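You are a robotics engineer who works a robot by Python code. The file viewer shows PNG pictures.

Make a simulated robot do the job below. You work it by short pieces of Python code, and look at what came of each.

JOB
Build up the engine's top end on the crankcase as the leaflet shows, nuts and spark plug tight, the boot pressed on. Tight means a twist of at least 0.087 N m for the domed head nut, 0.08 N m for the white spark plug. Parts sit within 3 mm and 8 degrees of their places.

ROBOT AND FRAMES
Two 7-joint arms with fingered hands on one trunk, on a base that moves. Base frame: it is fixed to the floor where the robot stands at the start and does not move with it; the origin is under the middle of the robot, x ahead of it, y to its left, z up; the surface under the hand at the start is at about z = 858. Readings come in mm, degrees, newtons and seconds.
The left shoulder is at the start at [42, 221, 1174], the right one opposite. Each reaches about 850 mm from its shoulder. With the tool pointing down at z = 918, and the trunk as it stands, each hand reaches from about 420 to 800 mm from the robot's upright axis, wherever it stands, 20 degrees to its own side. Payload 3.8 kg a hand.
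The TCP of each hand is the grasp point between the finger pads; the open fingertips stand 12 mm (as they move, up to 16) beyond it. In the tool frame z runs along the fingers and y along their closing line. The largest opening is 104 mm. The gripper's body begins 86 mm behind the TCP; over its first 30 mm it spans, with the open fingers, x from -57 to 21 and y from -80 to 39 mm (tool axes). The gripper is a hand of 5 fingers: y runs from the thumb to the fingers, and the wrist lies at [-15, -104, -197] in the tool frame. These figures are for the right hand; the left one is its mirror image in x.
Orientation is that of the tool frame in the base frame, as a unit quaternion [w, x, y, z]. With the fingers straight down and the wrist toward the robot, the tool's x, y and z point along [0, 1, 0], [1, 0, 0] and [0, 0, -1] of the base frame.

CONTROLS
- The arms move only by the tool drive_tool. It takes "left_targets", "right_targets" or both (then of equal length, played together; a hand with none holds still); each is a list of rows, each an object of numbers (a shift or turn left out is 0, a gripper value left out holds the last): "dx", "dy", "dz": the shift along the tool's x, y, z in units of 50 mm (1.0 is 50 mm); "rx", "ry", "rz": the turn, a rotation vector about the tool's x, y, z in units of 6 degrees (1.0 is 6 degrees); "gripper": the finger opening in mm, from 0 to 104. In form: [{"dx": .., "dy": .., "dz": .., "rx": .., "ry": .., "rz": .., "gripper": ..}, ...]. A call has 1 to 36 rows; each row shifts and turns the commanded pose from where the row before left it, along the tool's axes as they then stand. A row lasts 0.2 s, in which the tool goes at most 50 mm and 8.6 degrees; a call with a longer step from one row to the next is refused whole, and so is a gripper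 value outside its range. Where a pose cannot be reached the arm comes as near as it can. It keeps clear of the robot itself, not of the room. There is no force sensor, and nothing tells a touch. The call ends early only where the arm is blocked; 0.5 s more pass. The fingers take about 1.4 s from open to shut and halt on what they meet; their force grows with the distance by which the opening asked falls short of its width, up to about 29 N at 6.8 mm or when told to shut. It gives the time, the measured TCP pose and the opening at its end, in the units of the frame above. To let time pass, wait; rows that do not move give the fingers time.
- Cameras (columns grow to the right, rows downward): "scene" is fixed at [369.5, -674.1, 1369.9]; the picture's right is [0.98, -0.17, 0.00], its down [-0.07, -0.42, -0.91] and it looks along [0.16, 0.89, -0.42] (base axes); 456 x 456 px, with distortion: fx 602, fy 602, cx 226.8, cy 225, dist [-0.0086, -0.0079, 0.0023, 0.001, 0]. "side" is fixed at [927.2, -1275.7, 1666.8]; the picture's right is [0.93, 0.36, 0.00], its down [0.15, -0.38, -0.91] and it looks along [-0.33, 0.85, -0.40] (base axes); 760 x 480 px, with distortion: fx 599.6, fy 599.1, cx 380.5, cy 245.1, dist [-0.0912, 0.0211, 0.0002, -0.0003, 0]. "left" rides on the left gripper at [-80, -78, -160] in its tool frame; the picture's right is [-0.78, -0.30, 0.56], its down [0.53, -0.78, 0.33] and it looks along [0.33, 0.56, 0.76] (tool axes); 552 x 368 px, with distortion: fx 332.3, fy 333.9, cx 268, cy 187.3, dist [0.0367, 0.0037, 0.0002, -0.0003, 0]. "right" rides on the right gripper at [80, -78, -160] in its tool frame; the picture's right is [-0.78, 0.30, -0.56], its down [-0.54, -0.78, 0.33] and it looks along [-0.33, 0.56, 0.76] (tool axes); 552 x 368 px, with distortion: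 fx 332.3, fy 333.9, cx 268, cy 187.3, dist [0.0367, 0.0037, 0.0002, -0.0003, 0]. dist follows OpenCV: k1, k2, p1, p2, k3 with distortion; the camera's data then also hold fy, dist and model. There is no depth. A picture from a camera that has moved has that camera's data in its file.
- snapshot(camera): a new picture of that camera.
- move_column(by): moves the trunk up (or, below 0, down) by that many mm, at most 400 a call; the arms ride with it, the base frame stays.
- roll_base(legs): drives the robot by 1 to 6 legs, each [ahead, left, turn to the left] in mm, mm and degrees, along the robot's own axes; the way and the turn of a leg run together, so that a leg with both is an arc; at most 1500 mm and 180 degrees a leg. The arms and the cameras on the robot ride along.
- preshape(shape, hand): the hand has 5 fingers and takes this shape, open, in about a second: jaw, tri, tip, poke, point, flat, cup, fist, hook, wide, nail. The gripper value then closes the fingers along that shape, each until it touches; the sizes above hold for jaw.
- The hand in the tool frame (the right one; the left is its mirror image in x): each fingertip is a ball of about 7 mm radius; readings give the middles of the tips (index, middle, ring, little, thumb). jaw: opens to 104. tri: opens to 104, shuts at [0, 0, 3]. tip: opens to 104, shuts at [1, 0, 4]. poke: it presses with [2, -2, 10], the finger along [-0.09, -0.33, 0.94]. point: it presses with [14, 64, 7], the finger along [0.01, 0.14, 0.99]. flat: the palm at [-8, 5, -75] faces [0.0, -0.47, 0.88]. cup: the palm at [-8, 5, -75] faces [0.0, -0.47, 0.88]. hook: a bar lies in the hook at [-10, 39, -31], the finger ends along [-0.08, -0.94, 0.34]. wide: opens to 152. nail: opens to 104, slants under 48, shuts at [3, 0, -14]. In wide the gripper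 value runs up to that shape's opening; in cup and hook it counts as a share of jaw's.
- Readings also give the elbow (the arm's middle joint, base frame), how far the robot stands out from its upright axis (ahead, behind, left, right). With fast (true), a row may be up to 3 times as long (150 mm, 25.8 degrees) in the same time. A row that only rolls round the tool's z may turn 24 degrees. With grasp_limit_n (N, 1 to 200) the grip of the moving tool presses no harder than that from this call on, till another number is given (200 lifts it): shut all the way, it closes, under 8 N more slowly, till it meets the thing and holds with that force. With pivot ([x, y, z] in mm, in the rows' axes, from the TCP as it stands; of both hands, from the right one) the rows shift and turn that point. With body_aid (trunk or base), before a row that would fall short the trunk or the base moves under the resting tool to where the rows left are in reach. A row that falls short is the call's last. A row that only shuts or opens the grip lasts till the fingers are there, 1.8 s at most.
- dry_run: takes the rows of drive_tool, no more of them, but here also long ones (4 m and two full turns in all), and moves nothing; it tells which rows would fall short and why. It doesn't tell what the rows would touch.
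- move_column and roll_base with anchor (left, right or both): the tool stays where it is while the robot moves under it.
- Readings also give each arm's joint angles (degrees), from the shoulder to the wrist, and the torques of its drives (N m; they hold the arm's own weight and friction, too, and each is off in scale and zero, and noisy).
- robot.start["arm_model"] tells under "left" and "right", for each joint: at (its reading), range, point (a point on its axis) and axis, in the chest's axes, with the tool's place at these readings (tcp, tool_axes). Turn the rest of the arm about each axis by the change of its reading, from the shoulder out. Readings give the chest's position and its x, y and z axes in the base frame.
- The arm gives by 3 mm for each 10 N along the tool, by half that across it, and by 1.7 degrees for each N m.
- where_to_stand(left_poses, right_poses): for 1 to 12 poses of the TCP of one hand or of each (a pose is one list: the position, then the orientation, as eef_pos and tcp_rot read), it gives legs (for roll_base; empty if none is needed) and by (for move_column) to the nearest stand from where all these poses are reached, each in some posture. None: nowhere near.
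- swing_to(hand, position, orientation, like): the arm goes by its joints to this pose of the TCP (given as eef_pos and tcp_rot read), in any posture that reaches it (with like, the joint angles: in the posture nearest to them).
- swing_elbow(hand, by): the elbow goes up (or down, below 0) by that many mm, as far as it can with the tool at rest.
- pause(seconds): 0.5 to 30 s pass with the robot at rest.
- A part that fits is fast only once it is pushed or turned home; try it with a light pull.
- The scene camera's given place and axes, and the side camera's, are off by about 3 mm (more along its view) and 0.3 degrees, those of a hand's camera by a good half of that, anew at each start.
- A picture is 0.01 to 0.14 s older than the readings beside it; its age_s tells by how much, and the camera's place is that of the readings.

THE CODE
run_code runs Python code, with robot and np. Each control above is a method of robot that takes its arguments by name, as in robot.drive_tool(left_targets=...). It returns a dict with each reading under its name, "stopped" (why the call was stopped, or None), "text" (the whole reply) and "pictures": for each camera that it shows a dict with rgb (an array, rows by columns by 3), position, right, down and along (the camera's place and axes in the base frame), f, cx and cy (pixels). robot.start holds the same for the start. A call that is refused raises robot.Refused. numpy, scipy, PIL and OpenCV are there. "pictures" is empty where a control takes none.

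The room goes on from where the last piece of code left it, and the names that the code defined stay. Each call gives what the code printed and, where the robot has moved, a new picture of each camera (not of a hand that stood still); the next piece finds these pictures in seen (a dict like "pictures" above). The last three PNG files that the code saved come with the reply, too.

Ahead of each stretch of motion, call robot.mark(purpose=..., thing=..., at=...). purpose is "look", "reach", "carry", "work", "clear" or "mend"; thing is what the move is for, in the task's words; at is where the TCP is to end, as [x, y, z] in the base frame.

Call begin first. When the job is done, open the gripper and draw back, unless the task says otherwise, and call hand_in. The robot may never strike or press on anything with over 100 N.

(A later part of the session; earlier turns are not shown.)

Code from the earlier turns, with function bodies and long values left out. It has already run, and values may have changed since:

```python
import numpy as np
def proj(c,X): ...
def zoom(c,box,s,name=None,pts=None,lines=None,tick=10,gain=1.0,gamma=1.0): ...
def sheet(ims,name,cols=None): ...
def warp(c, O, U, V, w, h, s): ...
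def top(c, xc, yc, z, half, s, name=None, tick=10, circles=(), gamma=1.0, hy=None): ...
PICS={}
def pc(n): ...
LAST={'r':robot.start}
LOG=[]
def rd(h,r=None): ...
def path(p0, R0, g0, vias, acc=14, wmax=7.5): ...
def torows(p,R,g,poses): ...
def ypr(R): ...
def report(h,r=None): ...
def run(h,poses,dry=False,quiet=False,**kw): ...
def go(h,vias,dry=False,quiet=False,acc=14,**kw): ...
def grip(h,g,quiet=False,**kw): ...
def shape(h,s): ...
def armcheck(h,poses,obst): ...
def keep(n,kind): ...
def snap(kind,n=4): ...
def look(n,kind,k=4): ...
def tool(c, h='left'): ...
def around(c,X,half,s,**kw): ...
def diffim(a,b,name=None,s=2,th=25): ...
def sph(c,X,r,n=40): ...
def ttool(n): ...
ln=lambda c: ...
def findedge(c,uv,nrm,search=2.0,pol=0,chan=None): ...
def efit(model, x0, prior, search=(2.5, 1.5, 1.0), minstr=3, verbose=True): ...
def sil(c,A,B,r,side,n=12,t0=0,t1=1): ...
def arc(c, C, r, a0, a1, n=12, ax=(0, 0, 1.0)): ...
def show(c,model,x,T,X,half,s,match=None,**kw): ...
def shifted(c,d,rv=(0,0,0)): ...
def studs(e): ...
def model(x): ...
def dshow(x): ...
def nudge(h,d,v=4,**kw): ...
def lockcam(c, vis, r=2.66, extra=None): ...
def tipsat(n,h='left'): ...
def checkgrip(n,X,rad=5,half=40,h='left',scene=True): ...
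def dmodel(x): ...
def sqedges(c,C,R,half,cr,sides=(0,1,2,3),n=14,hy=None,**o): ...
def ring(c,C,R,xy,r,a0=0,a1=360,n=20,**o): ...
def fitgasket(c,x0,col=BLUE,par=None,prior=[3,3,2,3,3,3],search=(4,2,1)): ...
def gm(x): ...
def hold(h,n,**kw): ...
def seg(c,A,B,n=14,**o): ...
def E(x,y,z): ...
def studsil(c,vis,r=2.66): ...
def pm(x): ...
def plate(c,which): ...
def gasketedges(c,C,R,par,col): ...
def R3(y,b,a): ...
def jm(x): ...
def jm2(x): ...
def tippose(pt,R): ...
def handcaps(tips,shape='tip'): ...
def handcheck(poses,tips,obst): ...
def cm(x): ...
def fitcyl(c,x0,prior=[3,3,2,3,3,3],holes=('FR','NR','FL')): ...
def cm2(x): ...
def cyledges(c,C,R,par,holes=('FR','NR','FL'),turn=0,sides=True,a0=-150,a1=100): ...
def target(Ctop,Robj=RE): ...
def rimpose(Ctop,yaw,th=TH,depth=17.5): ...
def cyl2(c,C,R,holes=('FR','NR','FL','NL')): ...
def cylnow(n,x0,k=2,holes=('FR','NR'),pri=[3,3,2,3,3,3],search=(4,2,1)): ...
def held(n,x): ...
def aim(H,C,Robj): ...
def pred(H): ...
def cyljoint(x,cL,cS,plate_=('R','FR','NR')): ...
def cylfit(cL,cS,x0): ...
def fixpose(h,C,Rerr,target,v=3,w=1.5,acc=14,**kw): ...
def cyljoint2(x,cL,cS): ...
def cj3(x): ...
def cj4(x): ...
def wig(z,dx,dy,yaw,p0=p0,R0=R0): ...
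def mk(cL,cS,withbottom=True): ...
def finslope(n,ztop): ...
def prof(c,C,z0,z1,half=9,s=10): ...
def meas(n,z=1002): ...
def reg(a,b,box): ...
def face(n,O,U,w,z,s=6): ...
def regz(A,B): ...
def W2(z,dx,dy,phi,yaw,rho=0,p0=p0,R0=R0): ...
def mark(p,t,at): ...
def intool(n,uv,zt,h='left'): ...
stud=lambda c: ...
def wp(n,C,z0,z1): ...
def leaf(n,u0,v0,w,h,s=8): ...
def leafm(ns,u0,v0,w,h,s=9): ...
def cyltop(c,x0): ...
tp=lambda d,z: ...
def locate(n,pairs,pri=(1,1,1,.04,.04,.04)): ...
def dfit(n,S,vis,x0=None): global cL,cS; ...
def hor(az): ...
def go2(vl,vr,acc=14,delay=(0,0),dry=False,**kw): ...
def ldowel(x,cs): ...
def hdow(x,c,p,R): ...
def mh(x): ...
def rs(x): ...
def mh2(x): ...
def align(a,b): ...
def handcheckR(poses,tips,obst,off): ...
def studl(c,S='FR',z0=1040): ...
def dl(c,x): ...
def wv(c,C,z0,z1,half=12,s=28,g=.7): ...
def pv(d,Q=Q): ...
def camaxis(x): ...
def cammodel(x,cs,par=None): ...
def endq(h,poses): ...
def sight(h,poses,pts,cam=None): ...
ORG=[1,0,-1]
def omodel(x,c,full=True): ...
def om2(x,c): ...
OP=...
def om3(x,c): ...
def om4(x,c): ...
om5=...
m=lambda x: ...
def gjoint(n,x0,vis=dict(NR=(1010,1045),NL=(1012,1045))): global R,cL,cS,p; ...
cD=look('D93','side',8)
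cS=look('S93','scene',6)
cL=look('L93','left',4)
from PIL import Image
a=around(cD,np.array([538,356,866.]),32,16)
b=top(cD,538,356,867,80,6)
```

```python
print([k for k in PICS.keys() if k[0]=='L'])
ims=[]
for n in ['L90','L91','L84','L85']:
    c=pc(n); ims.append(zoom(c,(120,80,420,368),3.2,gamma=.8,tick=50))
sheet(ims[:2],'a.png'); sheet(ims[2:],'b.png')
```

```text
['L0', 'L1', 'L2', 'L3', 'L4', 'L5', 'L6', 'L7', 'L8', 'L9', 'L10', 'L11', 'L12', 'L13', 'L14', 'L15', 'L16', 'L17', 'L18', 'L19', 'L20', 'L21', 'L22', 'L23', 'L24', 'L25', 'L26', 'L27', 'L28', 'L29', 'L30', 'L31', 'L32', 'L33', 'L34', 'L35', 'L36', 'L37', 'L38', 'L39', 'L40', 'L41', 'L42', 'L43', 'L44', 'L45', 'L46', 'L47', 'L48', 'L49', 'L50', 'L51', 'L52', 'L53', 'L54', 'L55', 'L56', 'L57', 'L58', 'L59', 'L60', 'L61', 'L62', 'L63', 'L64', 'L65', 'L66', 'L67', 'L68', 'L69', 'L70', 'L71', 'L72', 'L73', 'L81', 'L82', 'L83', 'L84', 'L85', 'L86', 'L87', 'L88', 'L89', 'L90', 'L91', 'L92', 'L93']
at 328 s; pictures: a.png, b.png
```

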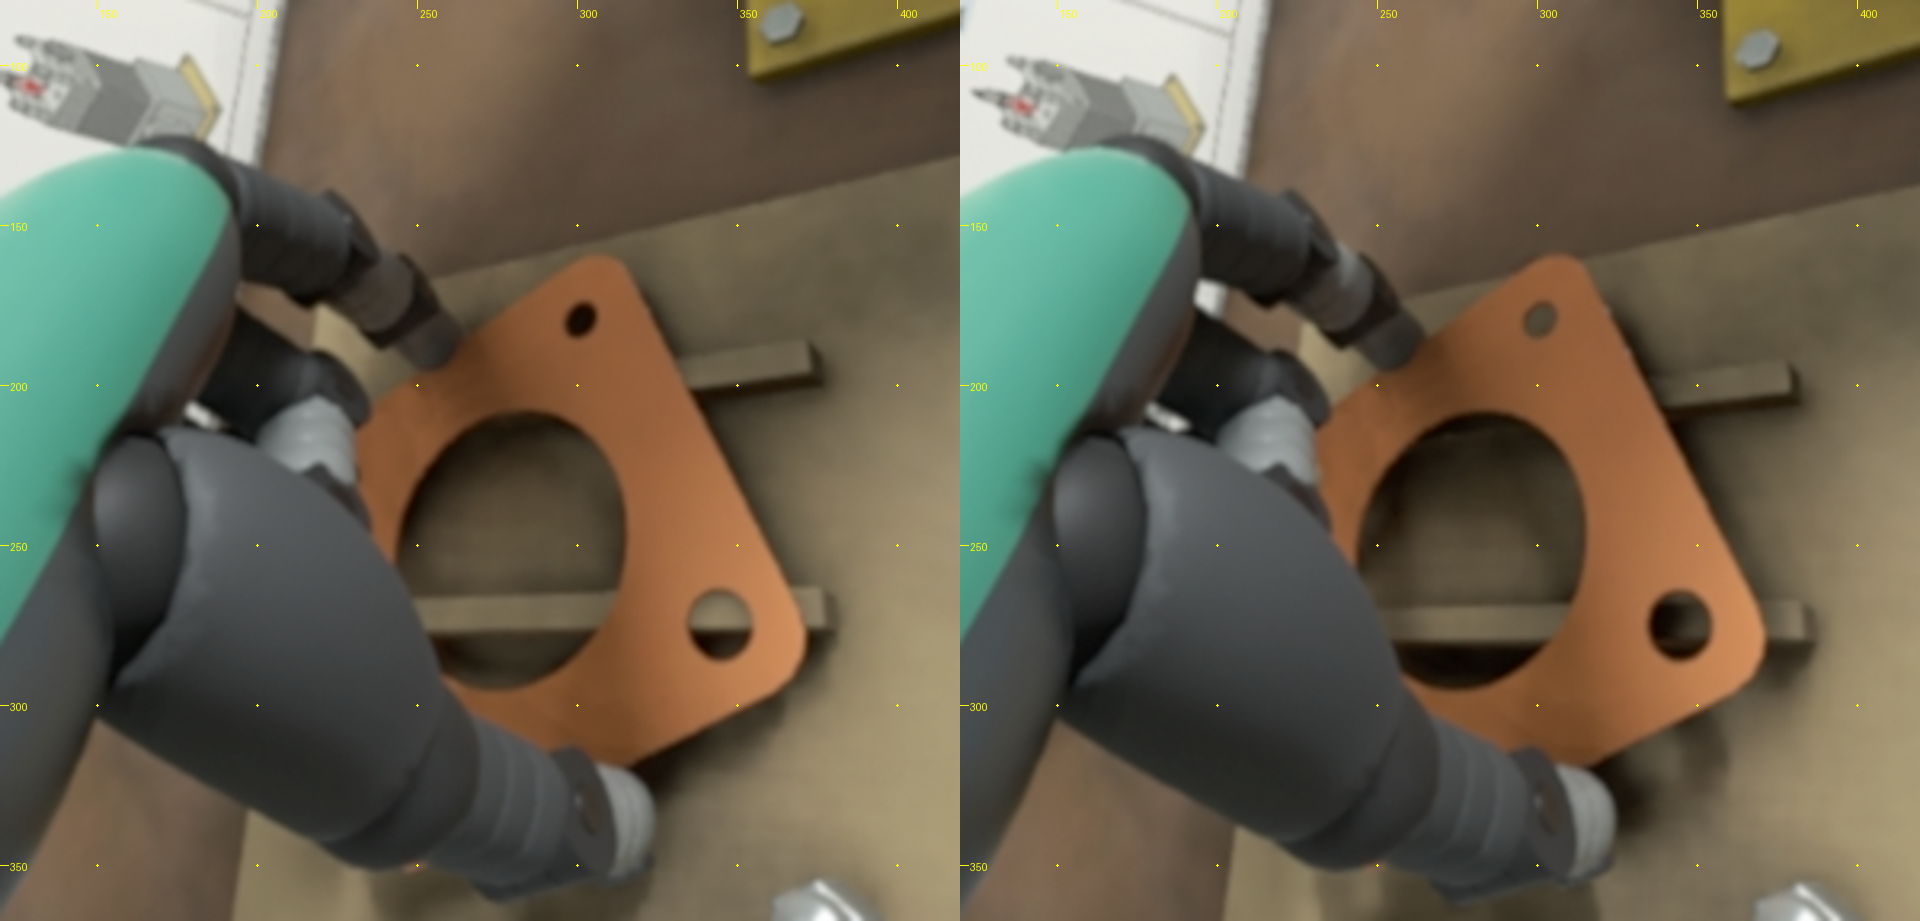

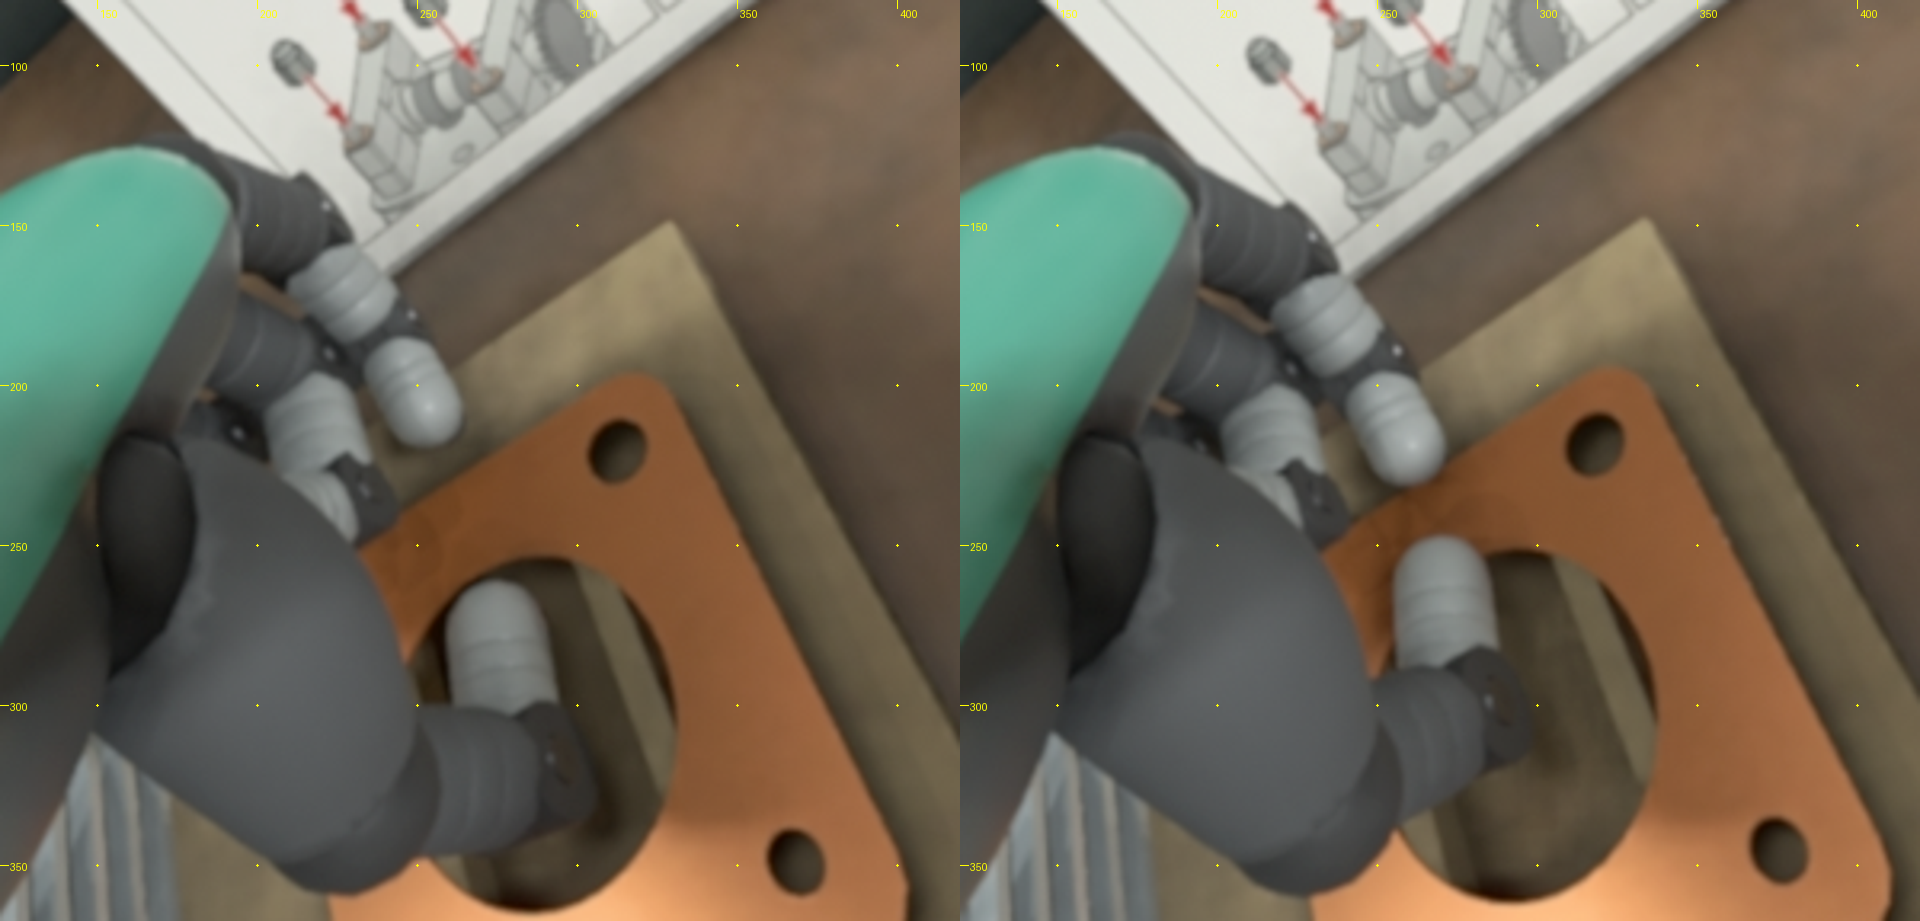

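```python
for i,(h,(p,R),g,r) in enumerate(LOG[:24]):
    if h=='left':
        ft=np.array(r['left_fingertips'])
        print(i,r['time_s'],p.round(1),np.round(ypr(R),1),g,r['left_gripper_width'],r['left_shape'],ft[0],ft[4], ft[1] if r['left_shape'] in('tri','jaw') else '')
for k in PICS:
    if k[0]=='L' and int(k[1:])<40: print(k,tool(PICS[k][1])[0].round(0),end='; ')
print([k for k in PICS if k[0]=='S'])
```

```text
0 4.5 [447.7 -45.6 905. ] [-45.   0.   0.] 30.0 30.0 tip [ 0.3 21.8  3.7] [  0.2 -23.7   2.7] 
1 5.7 [447.6 -45.4 869.8] [-45.   0.   0.] 20.0 16.4 tip [-2.1  6.2  1.4] [-1.5 -6.2  0.6] 
2 6.4 [447.6 -45.4 869.8] [-45.   0.   0.] 0 0.3 tip [-0.8  6.5  4.2] [ 0.4 -7.2  2.8] 
3 8.3 [444.5 -90.  930. ] [-15.   0.   0.] 26.000000000000007 27.5 tip [ 0.3 19.9  3.8] [  0.  -20.8   2.9] 
4 9.8 [ 444.6 -105.   872. ] [-15.   0.   0.] 26.000000000000007 28.2 tip [ 0.3 19.9  3.8] [  0.  -20.8   2.9] 
5 11.4 [ 444.6 -105.   872. ] [-15.   0.   0.] 0 8.5 tip [-1.1  9.   4. ] [  0.2 -10.3   2.3] 
6 14.7 [ 510.7  154.6 1083.5] [-15.   0.   0.] 0.0 3.7 tip [-1.1  9.   4. ] [ -0.7 -11.2   3.6] 
7 15.4 [ 511.   156.9 1079.5] [-15.   0.   0.] 0.0 3.7 tip [-1.1  9.   4. ] [ -0.7 -11.2   3.6] 
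8 17.0 [ 511.7  157.  1067.5] [-15.   0.   0.] 0.0 5.0 tip [-1.1  9.   4. ] [-1.1 -9.8  3.1] 
9 18.0 [ 511.5  157.  1043.5] [-15.   0.   0.] 0.0 5.1 tip [-1.1  9.   4. ] [ -0.3 -11.2   2.5] 
10 19.7 [ 511.5  157.  1043.5] [-15.   0.   0.] 24 22.4 tip [-0.1 18.1  4.5] [ -1.  -19.5   3.1] 
11 23.5 [ 522.2 -102.4  871.3] [-15.   0.   0.] 24.0 22.5 tip [-0.1 18.1  4.5] [ -1.  -19.5   3.1] 
12 25.0 [ 522.2 -102.4  871.3] [-15.   0.   0.] 0 1.1 tip [-2.1 10.1  4.4] [  1.  -11.1   3.3] 
13 28.8 [ 438.7  205.7 1080.5] [-15.   0.   0.] 0.0 1.1 tip [-2.1 10.1  4.4] [ -0.8 -10.7   2.8] 
14 30.1 [ 439.4  206.5 1070.5] [-15.   0.   0.] 0.0 0.0 tip [-2.1  7.7  5.3] [ -1.9 -11.8   3.5] 
15 31.1 [ 439.2  205.8 1043.5] [-15.   0.   0.] 0.0 0.0 tip [-0.9  9.4  5.1] [ -1.3 -11.3   3.6] 
16 32.9 [ 439.2  205.8 1043.5] [-15.   0.   0.] 24 24.3 tip [ 0.4 20.   4.3] [  0.2 -20.1   3.4] 
17 35.6 [395.4 314.9 925. ] [10.9  0.   0. ] 104.0 97.0 tip [-0.4 56.7  3.3] [  0.5 -57.8   2. ] 
18 38.3 [394.8 323.2 869.3] [10.6 -1.  -0. ] 104.0 98.4 tri [-9.5 57.5  2.7] [  0.4 -59.1   1.7] [ 8.8 58.6  4.7]
19 39.4 [394.8 323.2 869.3] [10.6 -1.  -0. ] 0 85.2 tri [-8.3 53.6  4.2] [ -0.4 -45.4   3.5] [ 8.5 51.6  3.8]
20 43.0 [ 469.8  185.9 1071.5] [10.  -1.2 -0. ] 0.0 8.2 tri [-7.7 14.7  4.1] [ -0.2 -11.8   2.6] [9.1 4.4 4. ]
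21 46.0 [383.2 309.1 925. ] [27.8 -0.8  0. ] 104.0 96.2 tri [-8.9 56.9  3.1] [ -0.1 -57.4   1.3] [10.  59.1  3.9]
22 51.5 [382.2 309.9 868.9] [28.2 -0.8  0. ] 104.0 97.9 tip [-1.  57.7  2.1] [ -0.5 -59.    0.2] 
23 54.4 [382.2 309.9 868.9] [28.2 -0.8  0. ] 82 89.6 tip [ 0.1 49.6  4.8] [  0.6 -48.8   4. ] 
L0 [ 464.  287. 1177.]; L1 [448. -47. 906.]; L2 [448. -46. 871.]; L3 [445. -90. 933.]; L4 [ 446. -104.  873.]; L5 [ 446. -104.  874.]; L6 [ 511.  155. 1086.]; L7 [ 511.  156. 1080.]; L8 [ 511.  158. 1068.]; L9 [ 512.  157. 1044.]; L10 [ 524. -101.  873.]; L11 [ 440.  205. 1082.]; L12 [ 441.  207. 1073.]; L13 [ 438.  207. 1046.]; L14 [396. 317. 925.]; L15 [395. 324. 870.]; L16 [395. 324. 870.]; L17 [ 469.  187. 1073.]; L18 [384. 310. 924.]; L19 [380. 312. 868.]; L20 [380. 311. 868.]; L21 [382. 311. 881.]; L22 [ 475.  182. 1072.]; L23 [ 473.  181. 1068.]; L24 [ 474.  180. 1049.]; L25 [ 472.  180. 1048.]; L26 [472.  96. 946.]; L27 [476. 100. 939.]; L28 [403. 430. 963.]; L29 [402. 433. 917.]; L30 [400. 433. 918.]; L31 [402. 433. 933.]; L32 [410. 434. 940.]; L33 [412. 433. 911.]; L34 [413. 436. 910.]; L35 [413. 434. 910.]; L36 [413. 434. 914.]; L37 [412. 434. 927.]; L38 [ 472.  181. 1124.]; L39 [434. 423. 949.]; ['S0', 'S1', 'S2', 'S3', 'S4', 'S5', 'S6', 'S7', 'S8', 'S9', 'S10', 'S11', 'S12', 'S13', 'S14', 'S15', 'S16', 'S17', 'S18', 'S20', 'S21', 'S22', 'S23', 'S24', 'S25', 'S26', 'S27', 'S28', 'S30', 'S31', 'S32', 'S34', 'S36', 'S38', 'S39', 'S41', 'S42', 'S45', 'S46', 'S47', 'S48', 'S49', 'S50', 'S51', 'S52', 'S53', 'S54', 'S55', 'S56', 'S57', 'S58', 'S59', 'S61', 'S62', 'S63', 'S64', 'S65', 'S66', 'S67', 'S68', 'S69', 'S70', 'S71', 'S72', 'S73', 'S74', 'S75', 'S76', 'S77', 'S78', 'S79', 'S80', 'S81', 'S83', 'S87', 'S92', 'S93']
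at 328 s; pictures: none, as the robot has not moved
```

```python
c=pc('S22'); p,R=tool(PICS['L22'][1])
def tv(c,p,R,y0,y1,z0,z1,s,x=0):
    return warp(c,p+R@np.array([x,y0,z0]),R[:,1],R[:,2],y1-y0,z1-z0,s)
try:
    im=tv(c,p,R,-90,90,-110,30,8)
    print(type(im))
    (im if isinstance(im,Image.Image) else Image.fromarray(np.clip(im,0,255).astype('uint8'))).save('a.png')
except Exception as e:
    print(e); around(c,p+[0,0,30],60,9).save('a.png')
```

```text
<class 'numpy.ndarray'>
at 328 s; pictures: a.png
```

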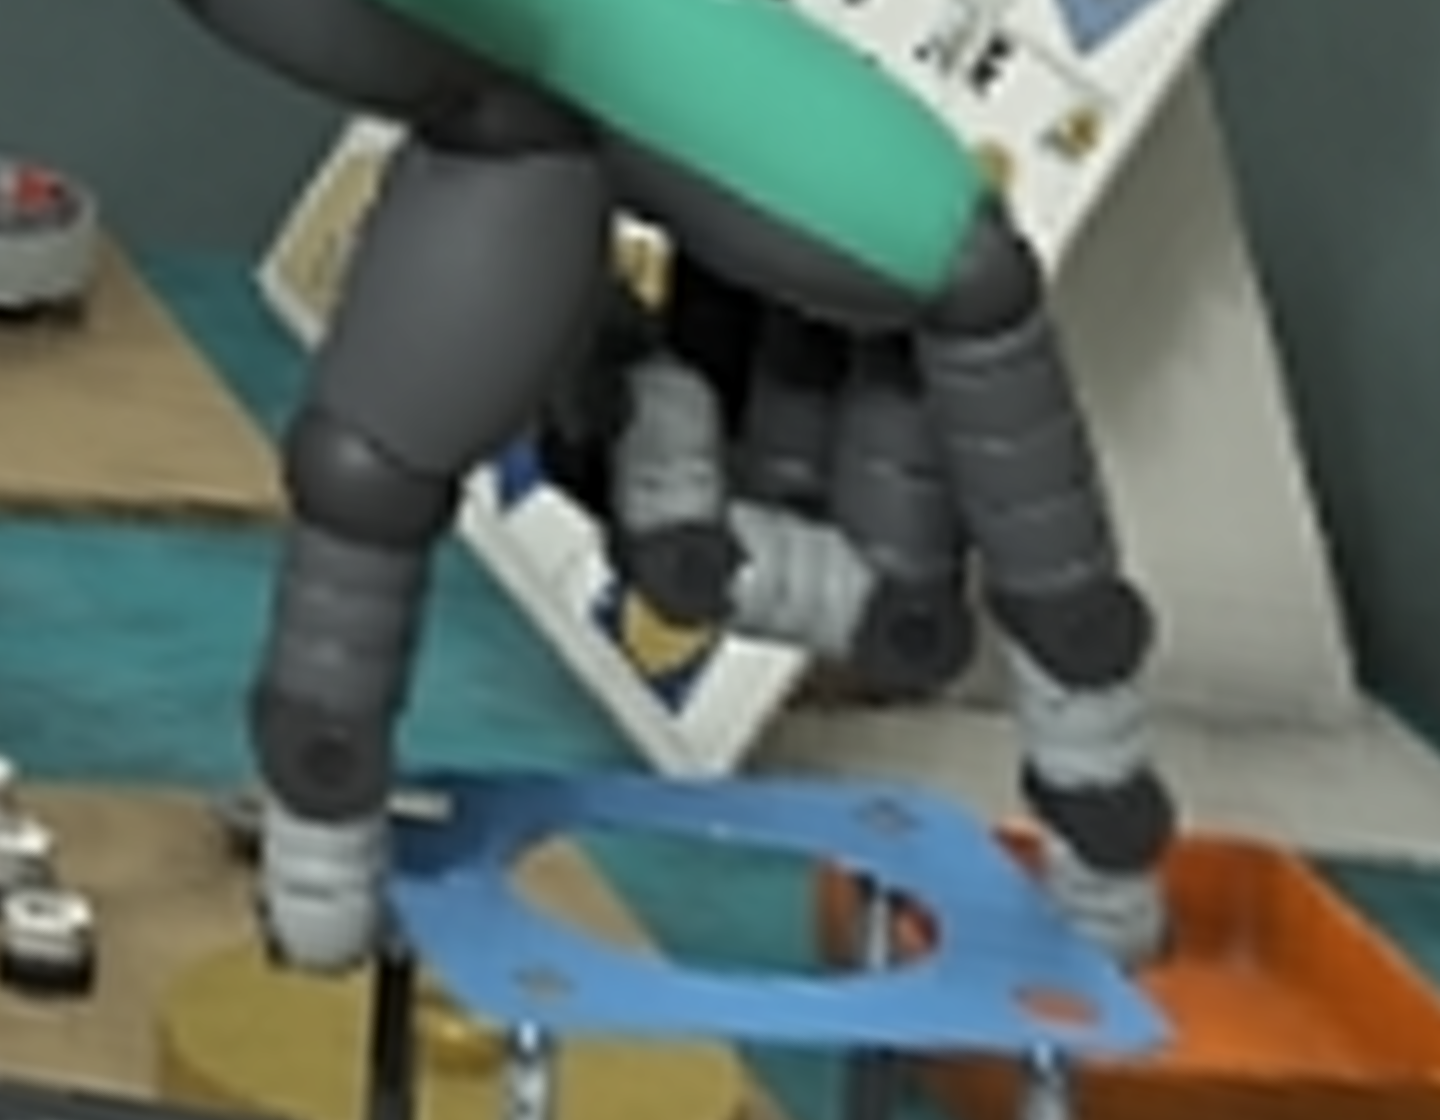

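```python
ims=[]
for n in ['L22','L91','L93']:
    c=pc(n); p,R=tool(PICS[n][1])
    ims.append(zoom(c,(160,120,340,368),3.8,gamma=.6,tick=20))
sheet(ims,'a.png')
ims=[]
for n in ['L22','L91','L93']:
    c=pc(n); p,R=tool(PICS[n][1])
    ims.append(zoom(c,(265,290,345,368),8,gamma=.6,tick=10))
sheet(ims,'b.png')
ims=[]
for n in ['L22','L91','L93']:
    c=pc(n); p,R=tool(PICS[n][1])
    ims.append(zoom(c,(195,125,275,205),8,gamma=.6,tick=10))
sheet(ims,'c.png')
```

```text
at 328 s; pictures: b.png, c.png
```

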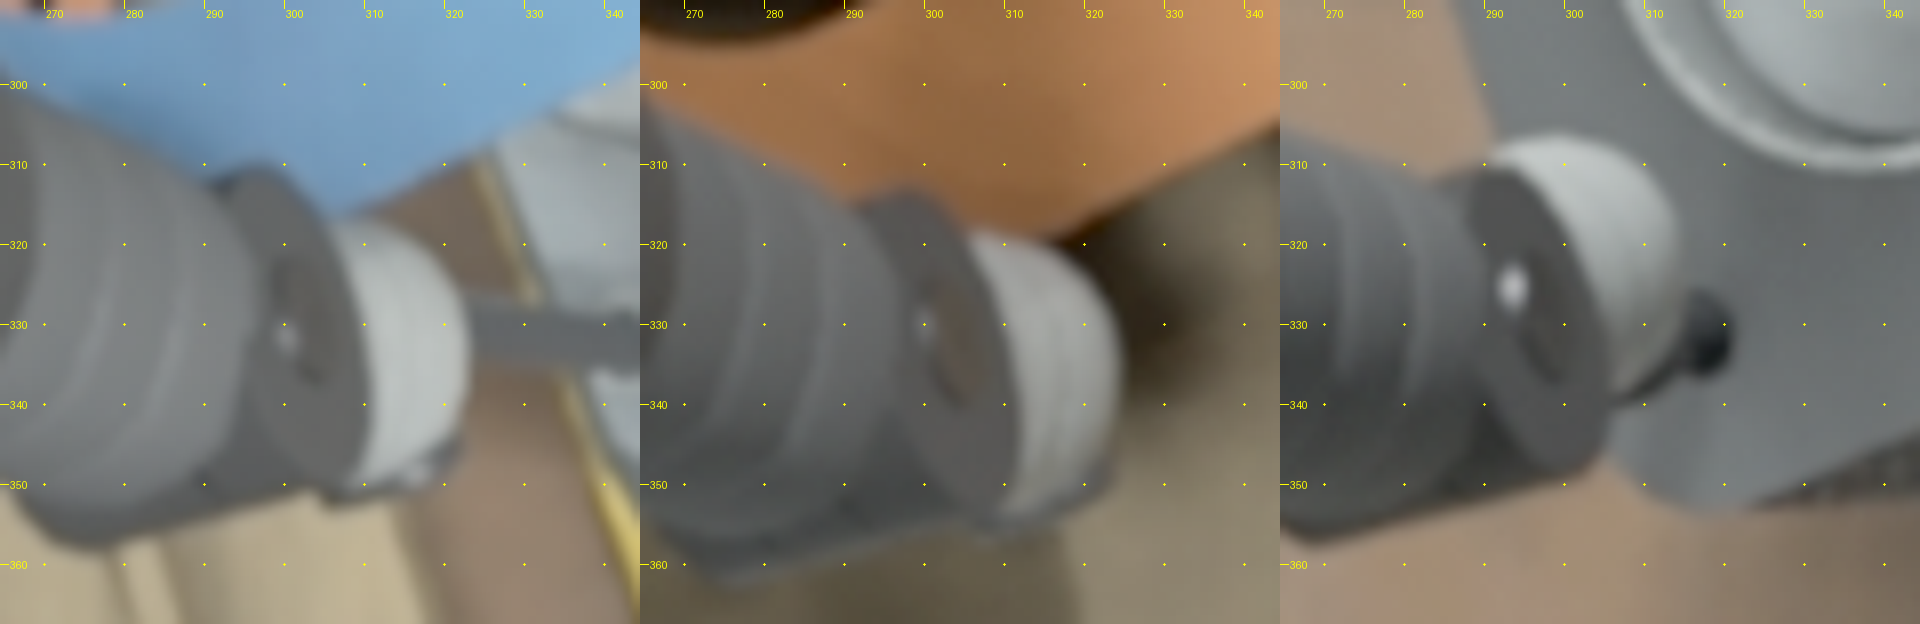

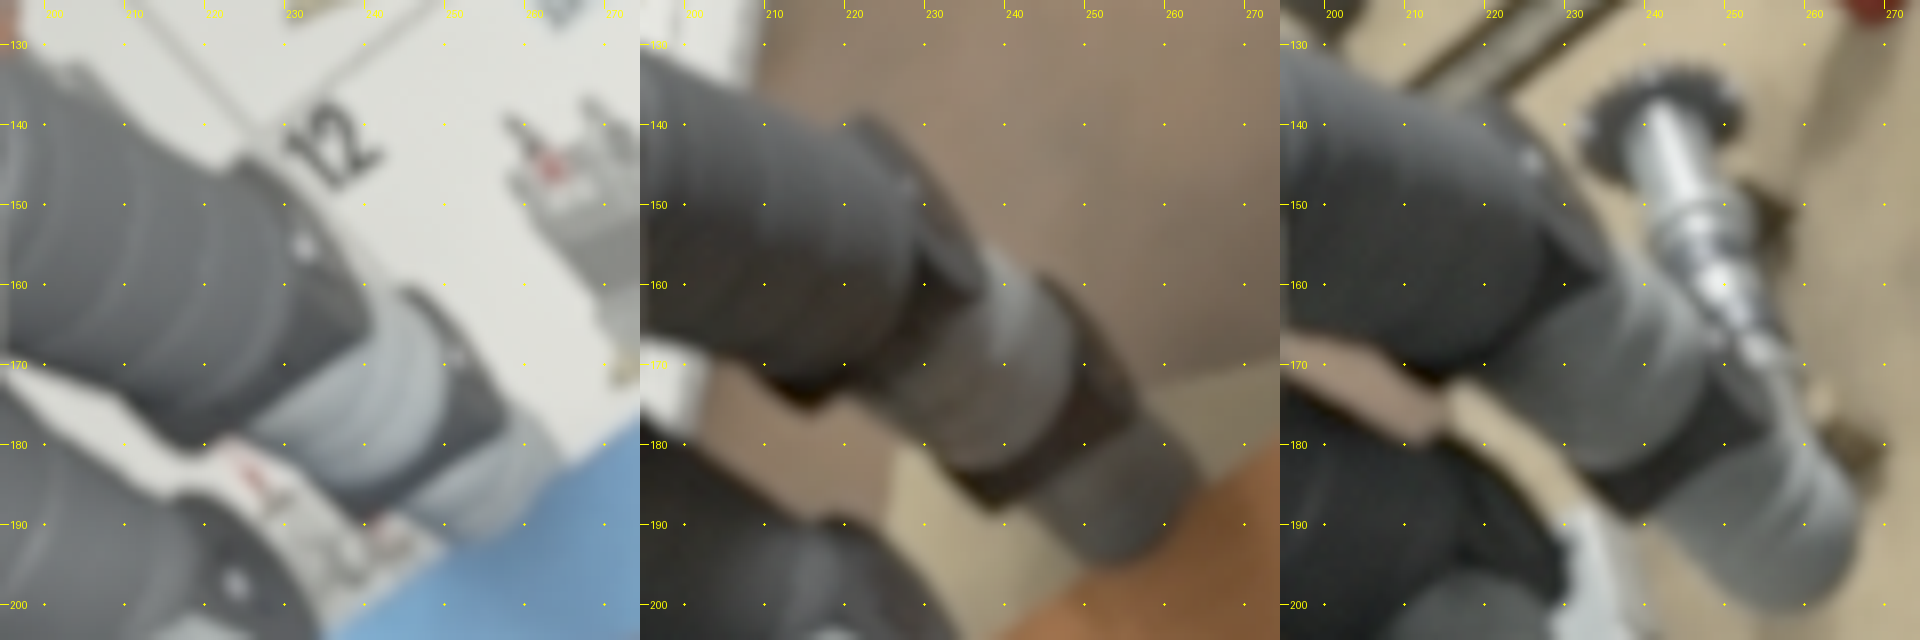

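```python
ims=[]
for n in ['L82','L83','L89','L90']:
    c=pc(n); p,R=tool(PICS[n][1]); print(n,p,ypr(R))
    ims.append(zoom(c,(195,125,345,368),3.2,gamma=.6,tick=20))
sheet(ims,'a.png')
for n in ['L90','L91']:
    c=pc(n); p,R=tool(PICS[n][1])
    x0=[547,362,867+(11 if n=='L91' else 0),36,0,0]
    m=lambda x:om5(x,c); x,T=efit(m,x0,[3,3,2,2,3,3],search=(4,2,1))
    print(n,x,'in tool',R.T@(x[:3]-p), (R.T@R3(*x[3:6]))[:,2])
```

```text
L82 [535.73 356.38 882.17] [10.92 -0.64  0.21]
L83 [575.02 365.98 892.56] [10.82 -0.16  0.38]
L89 [547.73 362.6  870.24] [-53.95  -1.14   0.04]
L90 [547.82 363.22 869.09] [-53.97  -0.89   0.04]
fit [547.48 364.19 865.    34.74   2.17  -0.92] sd [0.3  0.13 0.48 0.24 0.25 0.37] rms 0.19
L90 [547.48 364.19 865.    34.74   2.17  -0.92] in tool [ 0.29 -1.04  4.08] [ 0.04  0.   -1.  ]
fit [545.32 364.1  877.36  31.04   2.09 -19.72] sd [0.69 0.36 0.75 0.54 0.73 1.67] rms 0.16
L91 [545.32 364.1  877.36  31.04   2.09 -19.72] in tool [-0.8  -0.48  0.82] [ 0.06 -0.31 -0.95]
at 328 s; pictures: a.png
```

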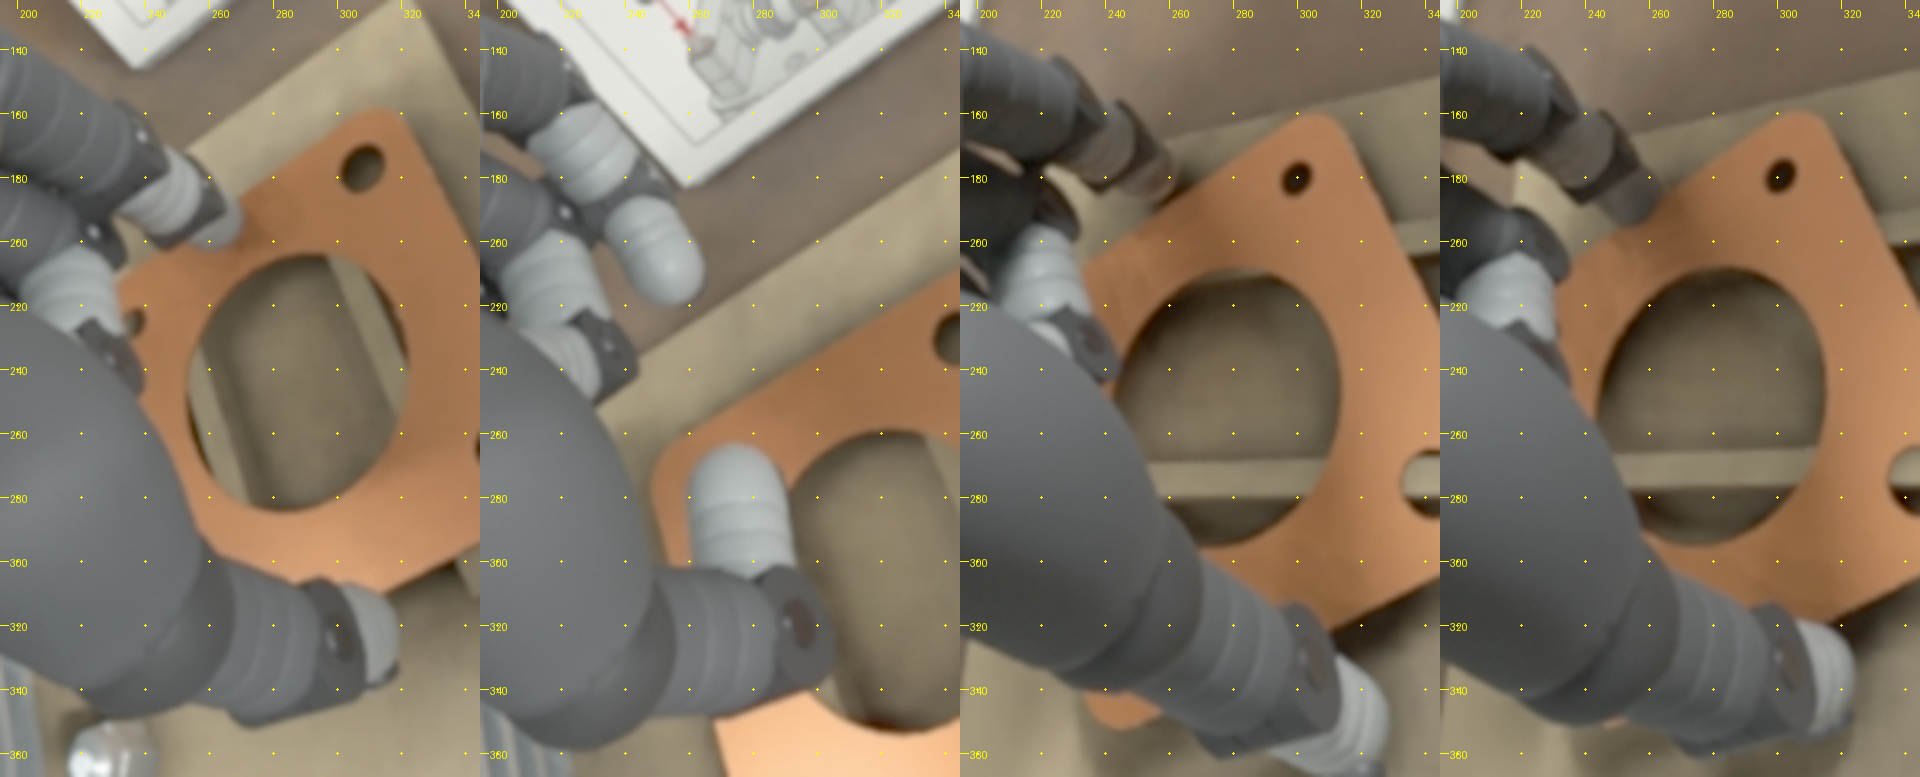

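```python
import cv2
def chanimg(n,kind):
    a=pc(n)['rgb'].astype(np.float32)
    return ((a[...,0]-a[...,2])/(a.sum(2)+20)) if kind=='o' else ((a[...,2]-a[...,0])/(a.sum(2)+20))
def edgepos(n,kind,p0,p1,hw=6):
    im=chanimg(n,kind); p0=np.array(p0,float); p1=np.array(p1,float); d=(p1-p0)/np.linalg.norm(p1-p0); nn=np.array([-d[1],d[0]])
    s=np.linspace(-hw,hw,hw*8+1); P=p0+np.linspace(0,1,30)[:,None,None]*(p1-p0)+s[None,:,None]*nn
    v=cv2.remap(im,P[...,0].astype(np.float32),P[...,1].astype(np.float32),cv2.INTER_CUBIC).mean(0)
    g=np.abs(np.gradient(v)); g=np.maximum(g-.4*g.max(),0); return (g*s).sum()/g.sum()
for n in ['L90','L91']:
    print(n,[round(edgepos(n,'o',a,b),2) for a,b in [((272,180),(296,164)),((325,317),(360,299)),((322,176),(336,203)),((348,226),(364,256)),((315,240),(315,252)),((278,208),(290,208)),((270,295),(282,295))]])
sheet([zoom(pc(n),(195,125,385,368),2.5,gamma=.7,tick=20) for n in ['L20','L21','L22','L24']],'a.png')
```

```text
L90 [np.float64(-0.12), np.float64(-0.13), np.float64(-1.4), np.float64(-0.72), np.float64(1.49), np.float64(2.24), np.float64(-0.96)]
L91 [np.float64(0.04), np.float64(-0.42), np.float64(-1.68), np.float64(-0.82), np.float64(1.46), np.float64(2.55), np.float64(-1.87)]
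at 328 s; pictures: a.png
```

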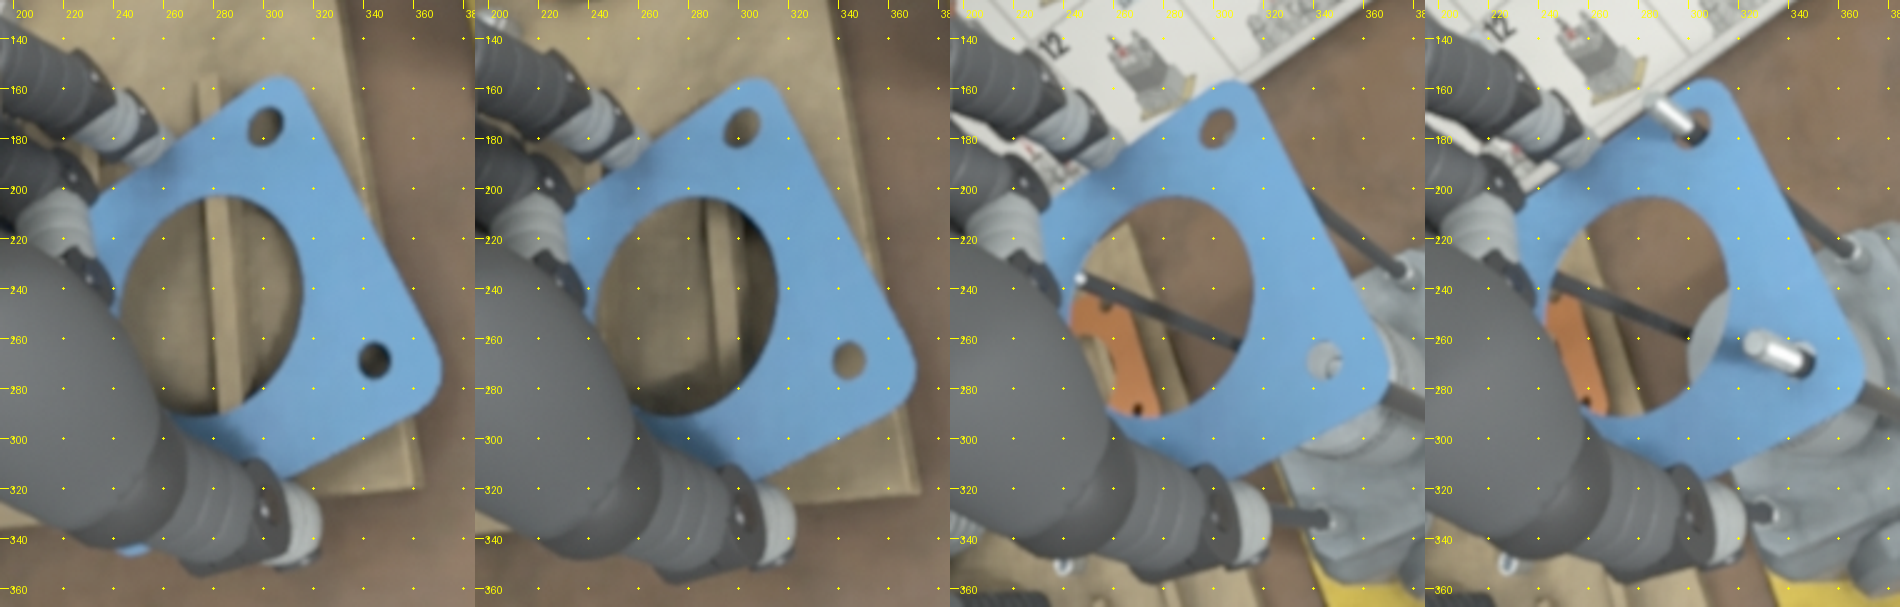

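```python
cS=look('S93','scene',12); cR=look('R93','right',6); p,R=tool(PICS['R93'][1],'right')
im=tv(cS,p,R,-60,60,-50,10,14,x=3)
Image.fromarray(np.clip(255*(np.clip(im,0,255)/255)**.7,0,255).astype('uint8')).save('a.png')
zoom(cR,(230,170,350,330),7,gamma=.7,tick=20).save('b.png')
```

```text
at 328 s; pictures: a.png, b.png
```

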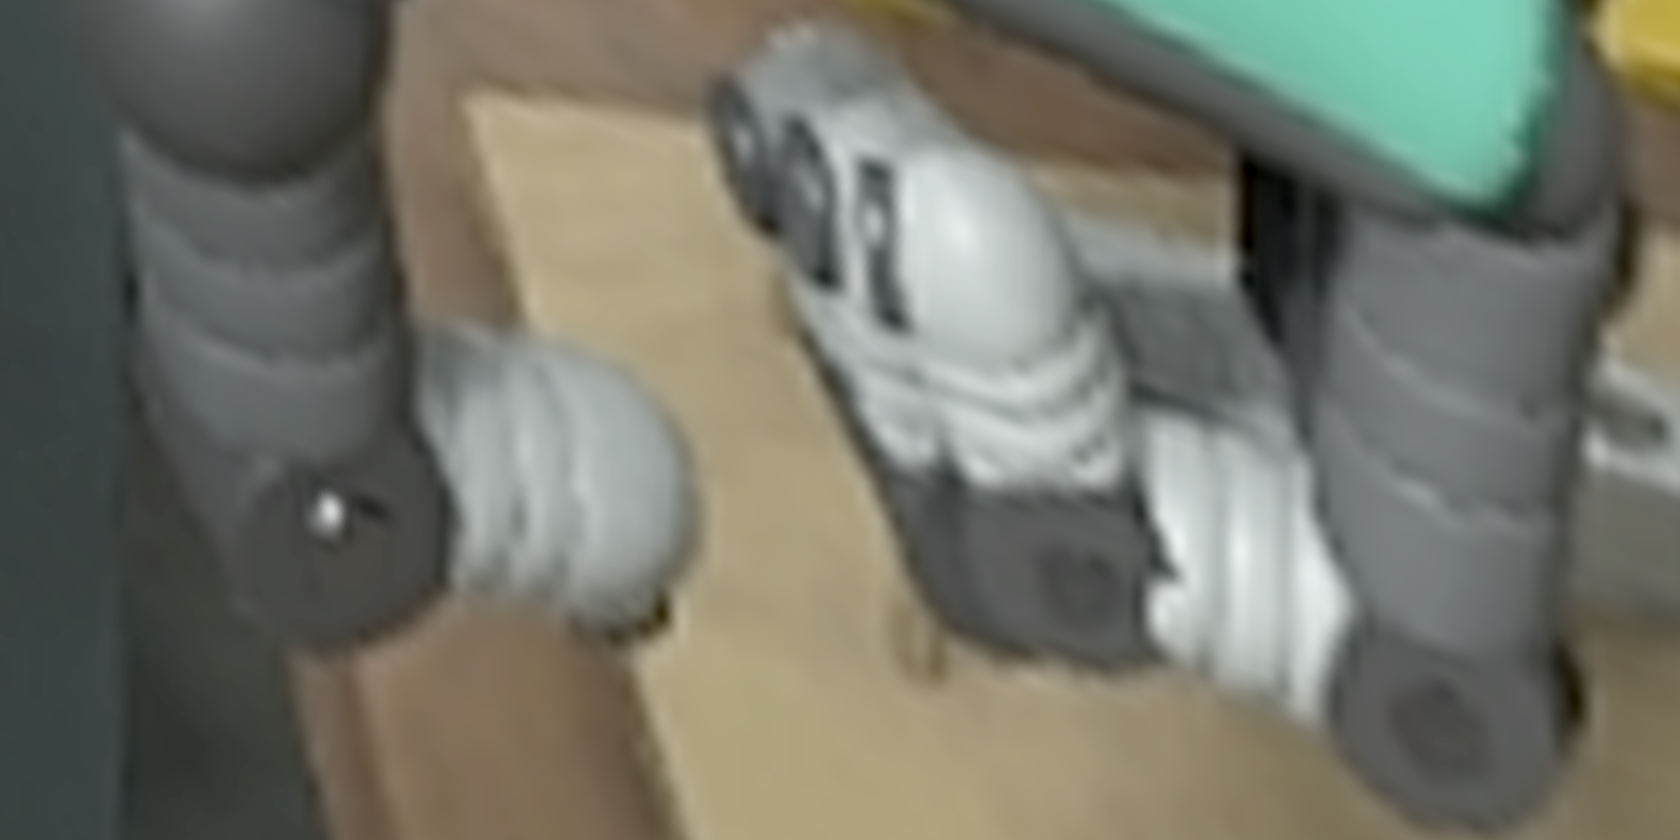

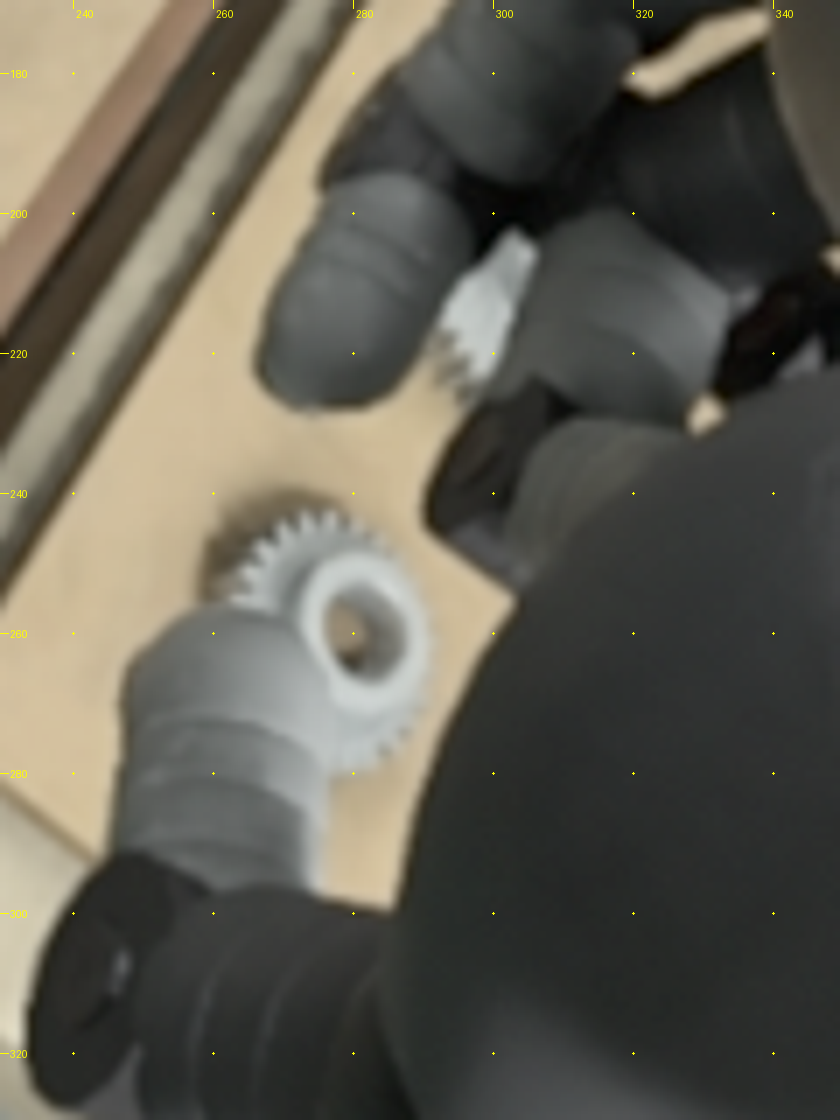

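```python
print([k for k in LOG[108][3].keys()])
for a,tag in [(19,'F'),(40,'F'),(79,'F'),(102,'F'),(108,'F'),(5,'ok'),(12,'ok'),(24,'ok'),(48,'ok'),(65,'ok')]:
    r0,r1=LOG[a][3],LOG[a+1][3]
    print(tag,a,'dt %.1f'%(r1['time_s']-r0['time_s']),np.array(r0['left_joint angles']),np.array(r1['left_joint angles'])-r0['left_joint angles'],r0['chest position'],r1['chest position'])
for a in range(104,110): print(a,LOG[a][3]['left_joint torques'])
for a in range(99,104): print(a,LOG[a][3]['left_joint torques'])
```

```text
['stopped', 'text', 'time_s', 'left_eef_pos', 'left_tcp_rot', 'left_gripper_width', 'left_shape', 'left_fingertips', 'left_joint angles', 'left_joint torques', 'left_elbow', 'right_eef_pos', 'right_tcp_rot', 'right_gripper_width', 'right_shape', 'right_fingertips', 'right_joint angles', 'right_joint torques', 'right_elbow', "left joints allow a turn about the tool's z of", 'trunk travel left (down, up)', 'robot x, y, heading', 'stands out', 'chest position', 'chest axes']
F 19 dt 3.6 [ 34.6  97.  -53.9 136.9  35.  -51.9  76.4] [ 39.1 -43.1   6.7 -10.3  19.7 -52.4 -12.1] [2.3, 0.7, 1180.1] [2.2, -1.1, 1176.7]
F 40 dt 5.5 [ 122.4   82.8 -125.1   86.4  127.1  -82.4  -95. ] [  7.  -24.8  18.7  11.    2.9   9.1  52.6] [3.7, 0.0, 1176.4] [3.4, -0.5, 1177.5]
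F 79 dt 3.7 [ 110.1   27.  -121.7  114.6   48.7  -49.7   83.8] [ 24.3  28.2   6.5  -0.3  37.  -10.6 -37.2] [3.5, -1.0, 1178.7] [3.6, -1.1, 1178.2]
F 102 dt 2.9 [ 109.9   66.1 -124.1   96.8   56.3  -41.9   61.5] [ 21.4  -1.2   9.2   0.7  24.6 -29.  -18.1] [3.0, 0.3, 1176.5] [3.0, 1.3, 1177.5]
F 108 dt 4.5 [  99.8   67.5 -110.8   77.4  130.3  -49.4  -62.7] [ 19.9  -5.3   8.3  23.3  -2.2 -18.4  17.5] [4.0, -0.4, 1174.9] [3.8, -0.9, 1178.7]
ok 5 dt 3.3 [ 61.1  12.4 -74.7 104.1  23.5 -87.7  64.7] [  7.3  30.8  37.3  10.1  33.9 -10.1 -30.7] [2.9, -0.3, 1177.9] [2.8, -0.1, 1178.1]
ok 12 dt 3.8 [ 63.1   8.7 -69.6  88.6  25.7 -79.9  54.8] [ -0.2  56.   37.1  41.1  45.5 -10.8 -17. ] [2.9, -0.3, 1177.6] [2.8, -0.2, 1178.1]
ok 24 dt 4.2 [ 38.   90.1 -53.7 141.8  33.4 -74.4  91.9] [ 35.1 -37.9   6.5 -15.4  18.8 -30.5 -27. ] [2.2, -1.1, 1176.7] [3.8, 0.1, 1175.8]
ok 48 dt 5.5 [ 119.4   85.  -116.9  107.4   82.7  -73.2   36.3] [ 16.1 -15.4   9.4  -9.5  15.1 -23.5   4.3] [5.3, 0.4, 1176.4] [5.5, 0.6, 1174.9]
ok 65 dt 3.4 [ 108.    93.  -119.2  115.9   72.2  -38.4   15. ] [ 16.7 -18.   19.8  14.   10.4 -32.9  28.2] [1.5, 0.3, 1178.2] [2.9, -0.3, 1181.0]
104 [12.64, 0.39, 6.23, -0.12, 0.57, 0.36, -0.05]
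105 [12.54, 0.12, 5.95, -0.36, 0.41, 0.26, 0.01]
106 [11.9, 0.13, 5.95, -0.44, 0.51, 0.2, -0.07]
107 [11.51, 0.5, 4.97, -0.44, 0.18, 0.09, -0.04]
108 [13.09, 0.6, 6.24, -0.17, 0.54, 0.22, 0.01]
109 [11.99, -0.97, 6.37, -0.53, 0.52, 0.56, -0.05]
99 [12.3, -0.6, 6.14, -0.37, -0.43, 0.37, 0.01]
100 [12.55, -0.1, 6.2, -0.33, -0.28, 0.39, -0.05]
101 [12.4, -0.21, 5.95, -0.03, -0.32, 0.32, -0.02]
102 [12.81, -0.63, 6.31, -0.19, -0.3, 0.28, -0.04]
103 [12.3, -2.58, 6.38, -0.72, -0.33, 0.35, -0.05]
at 328 s; pictures: none, as the robot has not moved
```

```python
cD=look('D93','side',24)
m=lambda x:sqedges(cD,x[:3],R3(*x[3:6]),OP[6],10,(0,1,2,3),chan=ORG)+[ring(cD,x[:3],R3(*x[3:6]),(0,0),OP[7],n=50,chan=ORG)]
x,T=efit(m,[526,362,867.1,62,0,0],[5,5,.2,5,.2,.2],search=(3,2,1))
GX=x.copy()
def holeamt(c,x):
    a=c['rgb'].astype(np.float32); o=(a[...,0]-a[...,1])/(a.sum(2)+1)
    out=[]
    for s,t in [(1,1),(1,-1),(-1,-1),(-1,1)]:
        H=x[:3]+R3(*x[3:6])@[s*31.06,t*31.06,0]; u,v=proj(c,H)
        iu,iv=int(round(u)),int(round(v)); out.append(((s,t),H[:2].round(),round(u,1),round(v,1)))
    return out
print(holeamt(cD,x))
sheet([around(cD,x[:3],22,22,gamma=.9),around(pc('D87'),np.array([547,362,867.]),22,22,gamma=.9)],'a.png')
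print(holeamt(pc('D87'),np.array([547,362,867,36,0,0.])))
```

```text
fit [526.   363.9  867.11  64.02  -0.1    0.09] sd [0.36 0.55 0.2  0.9  0.2  0.19] rms 0.18
[((1, 1), array([512., 405.]), np.float64(448.1), np.float64(257.6)), ((1, -1), array([568., 378.]), np.float64(463.3), np.float64(263.8)), ((-1, -1), array([540., 322.]), np.float64(450.1), np.float64(269.9)), ((-1, 1), array([484., 350.]), np.float64(434.9), np.float64(263.4))]
[((1, 1), array([554., 405.]), np.float64(461.1), np.float64(259.7)), ((1, -1), array([590., 355.]), np.float64(468.7), np.float64(268.1)), ((-1, -1), array([540., 319.]), np.float64(449.7), np.float64(270.4)), ((-1, 1), array([504., 369.]), np.float64(442.5), np.float64(261.9))]
at 328 s; pictures: a.png
```

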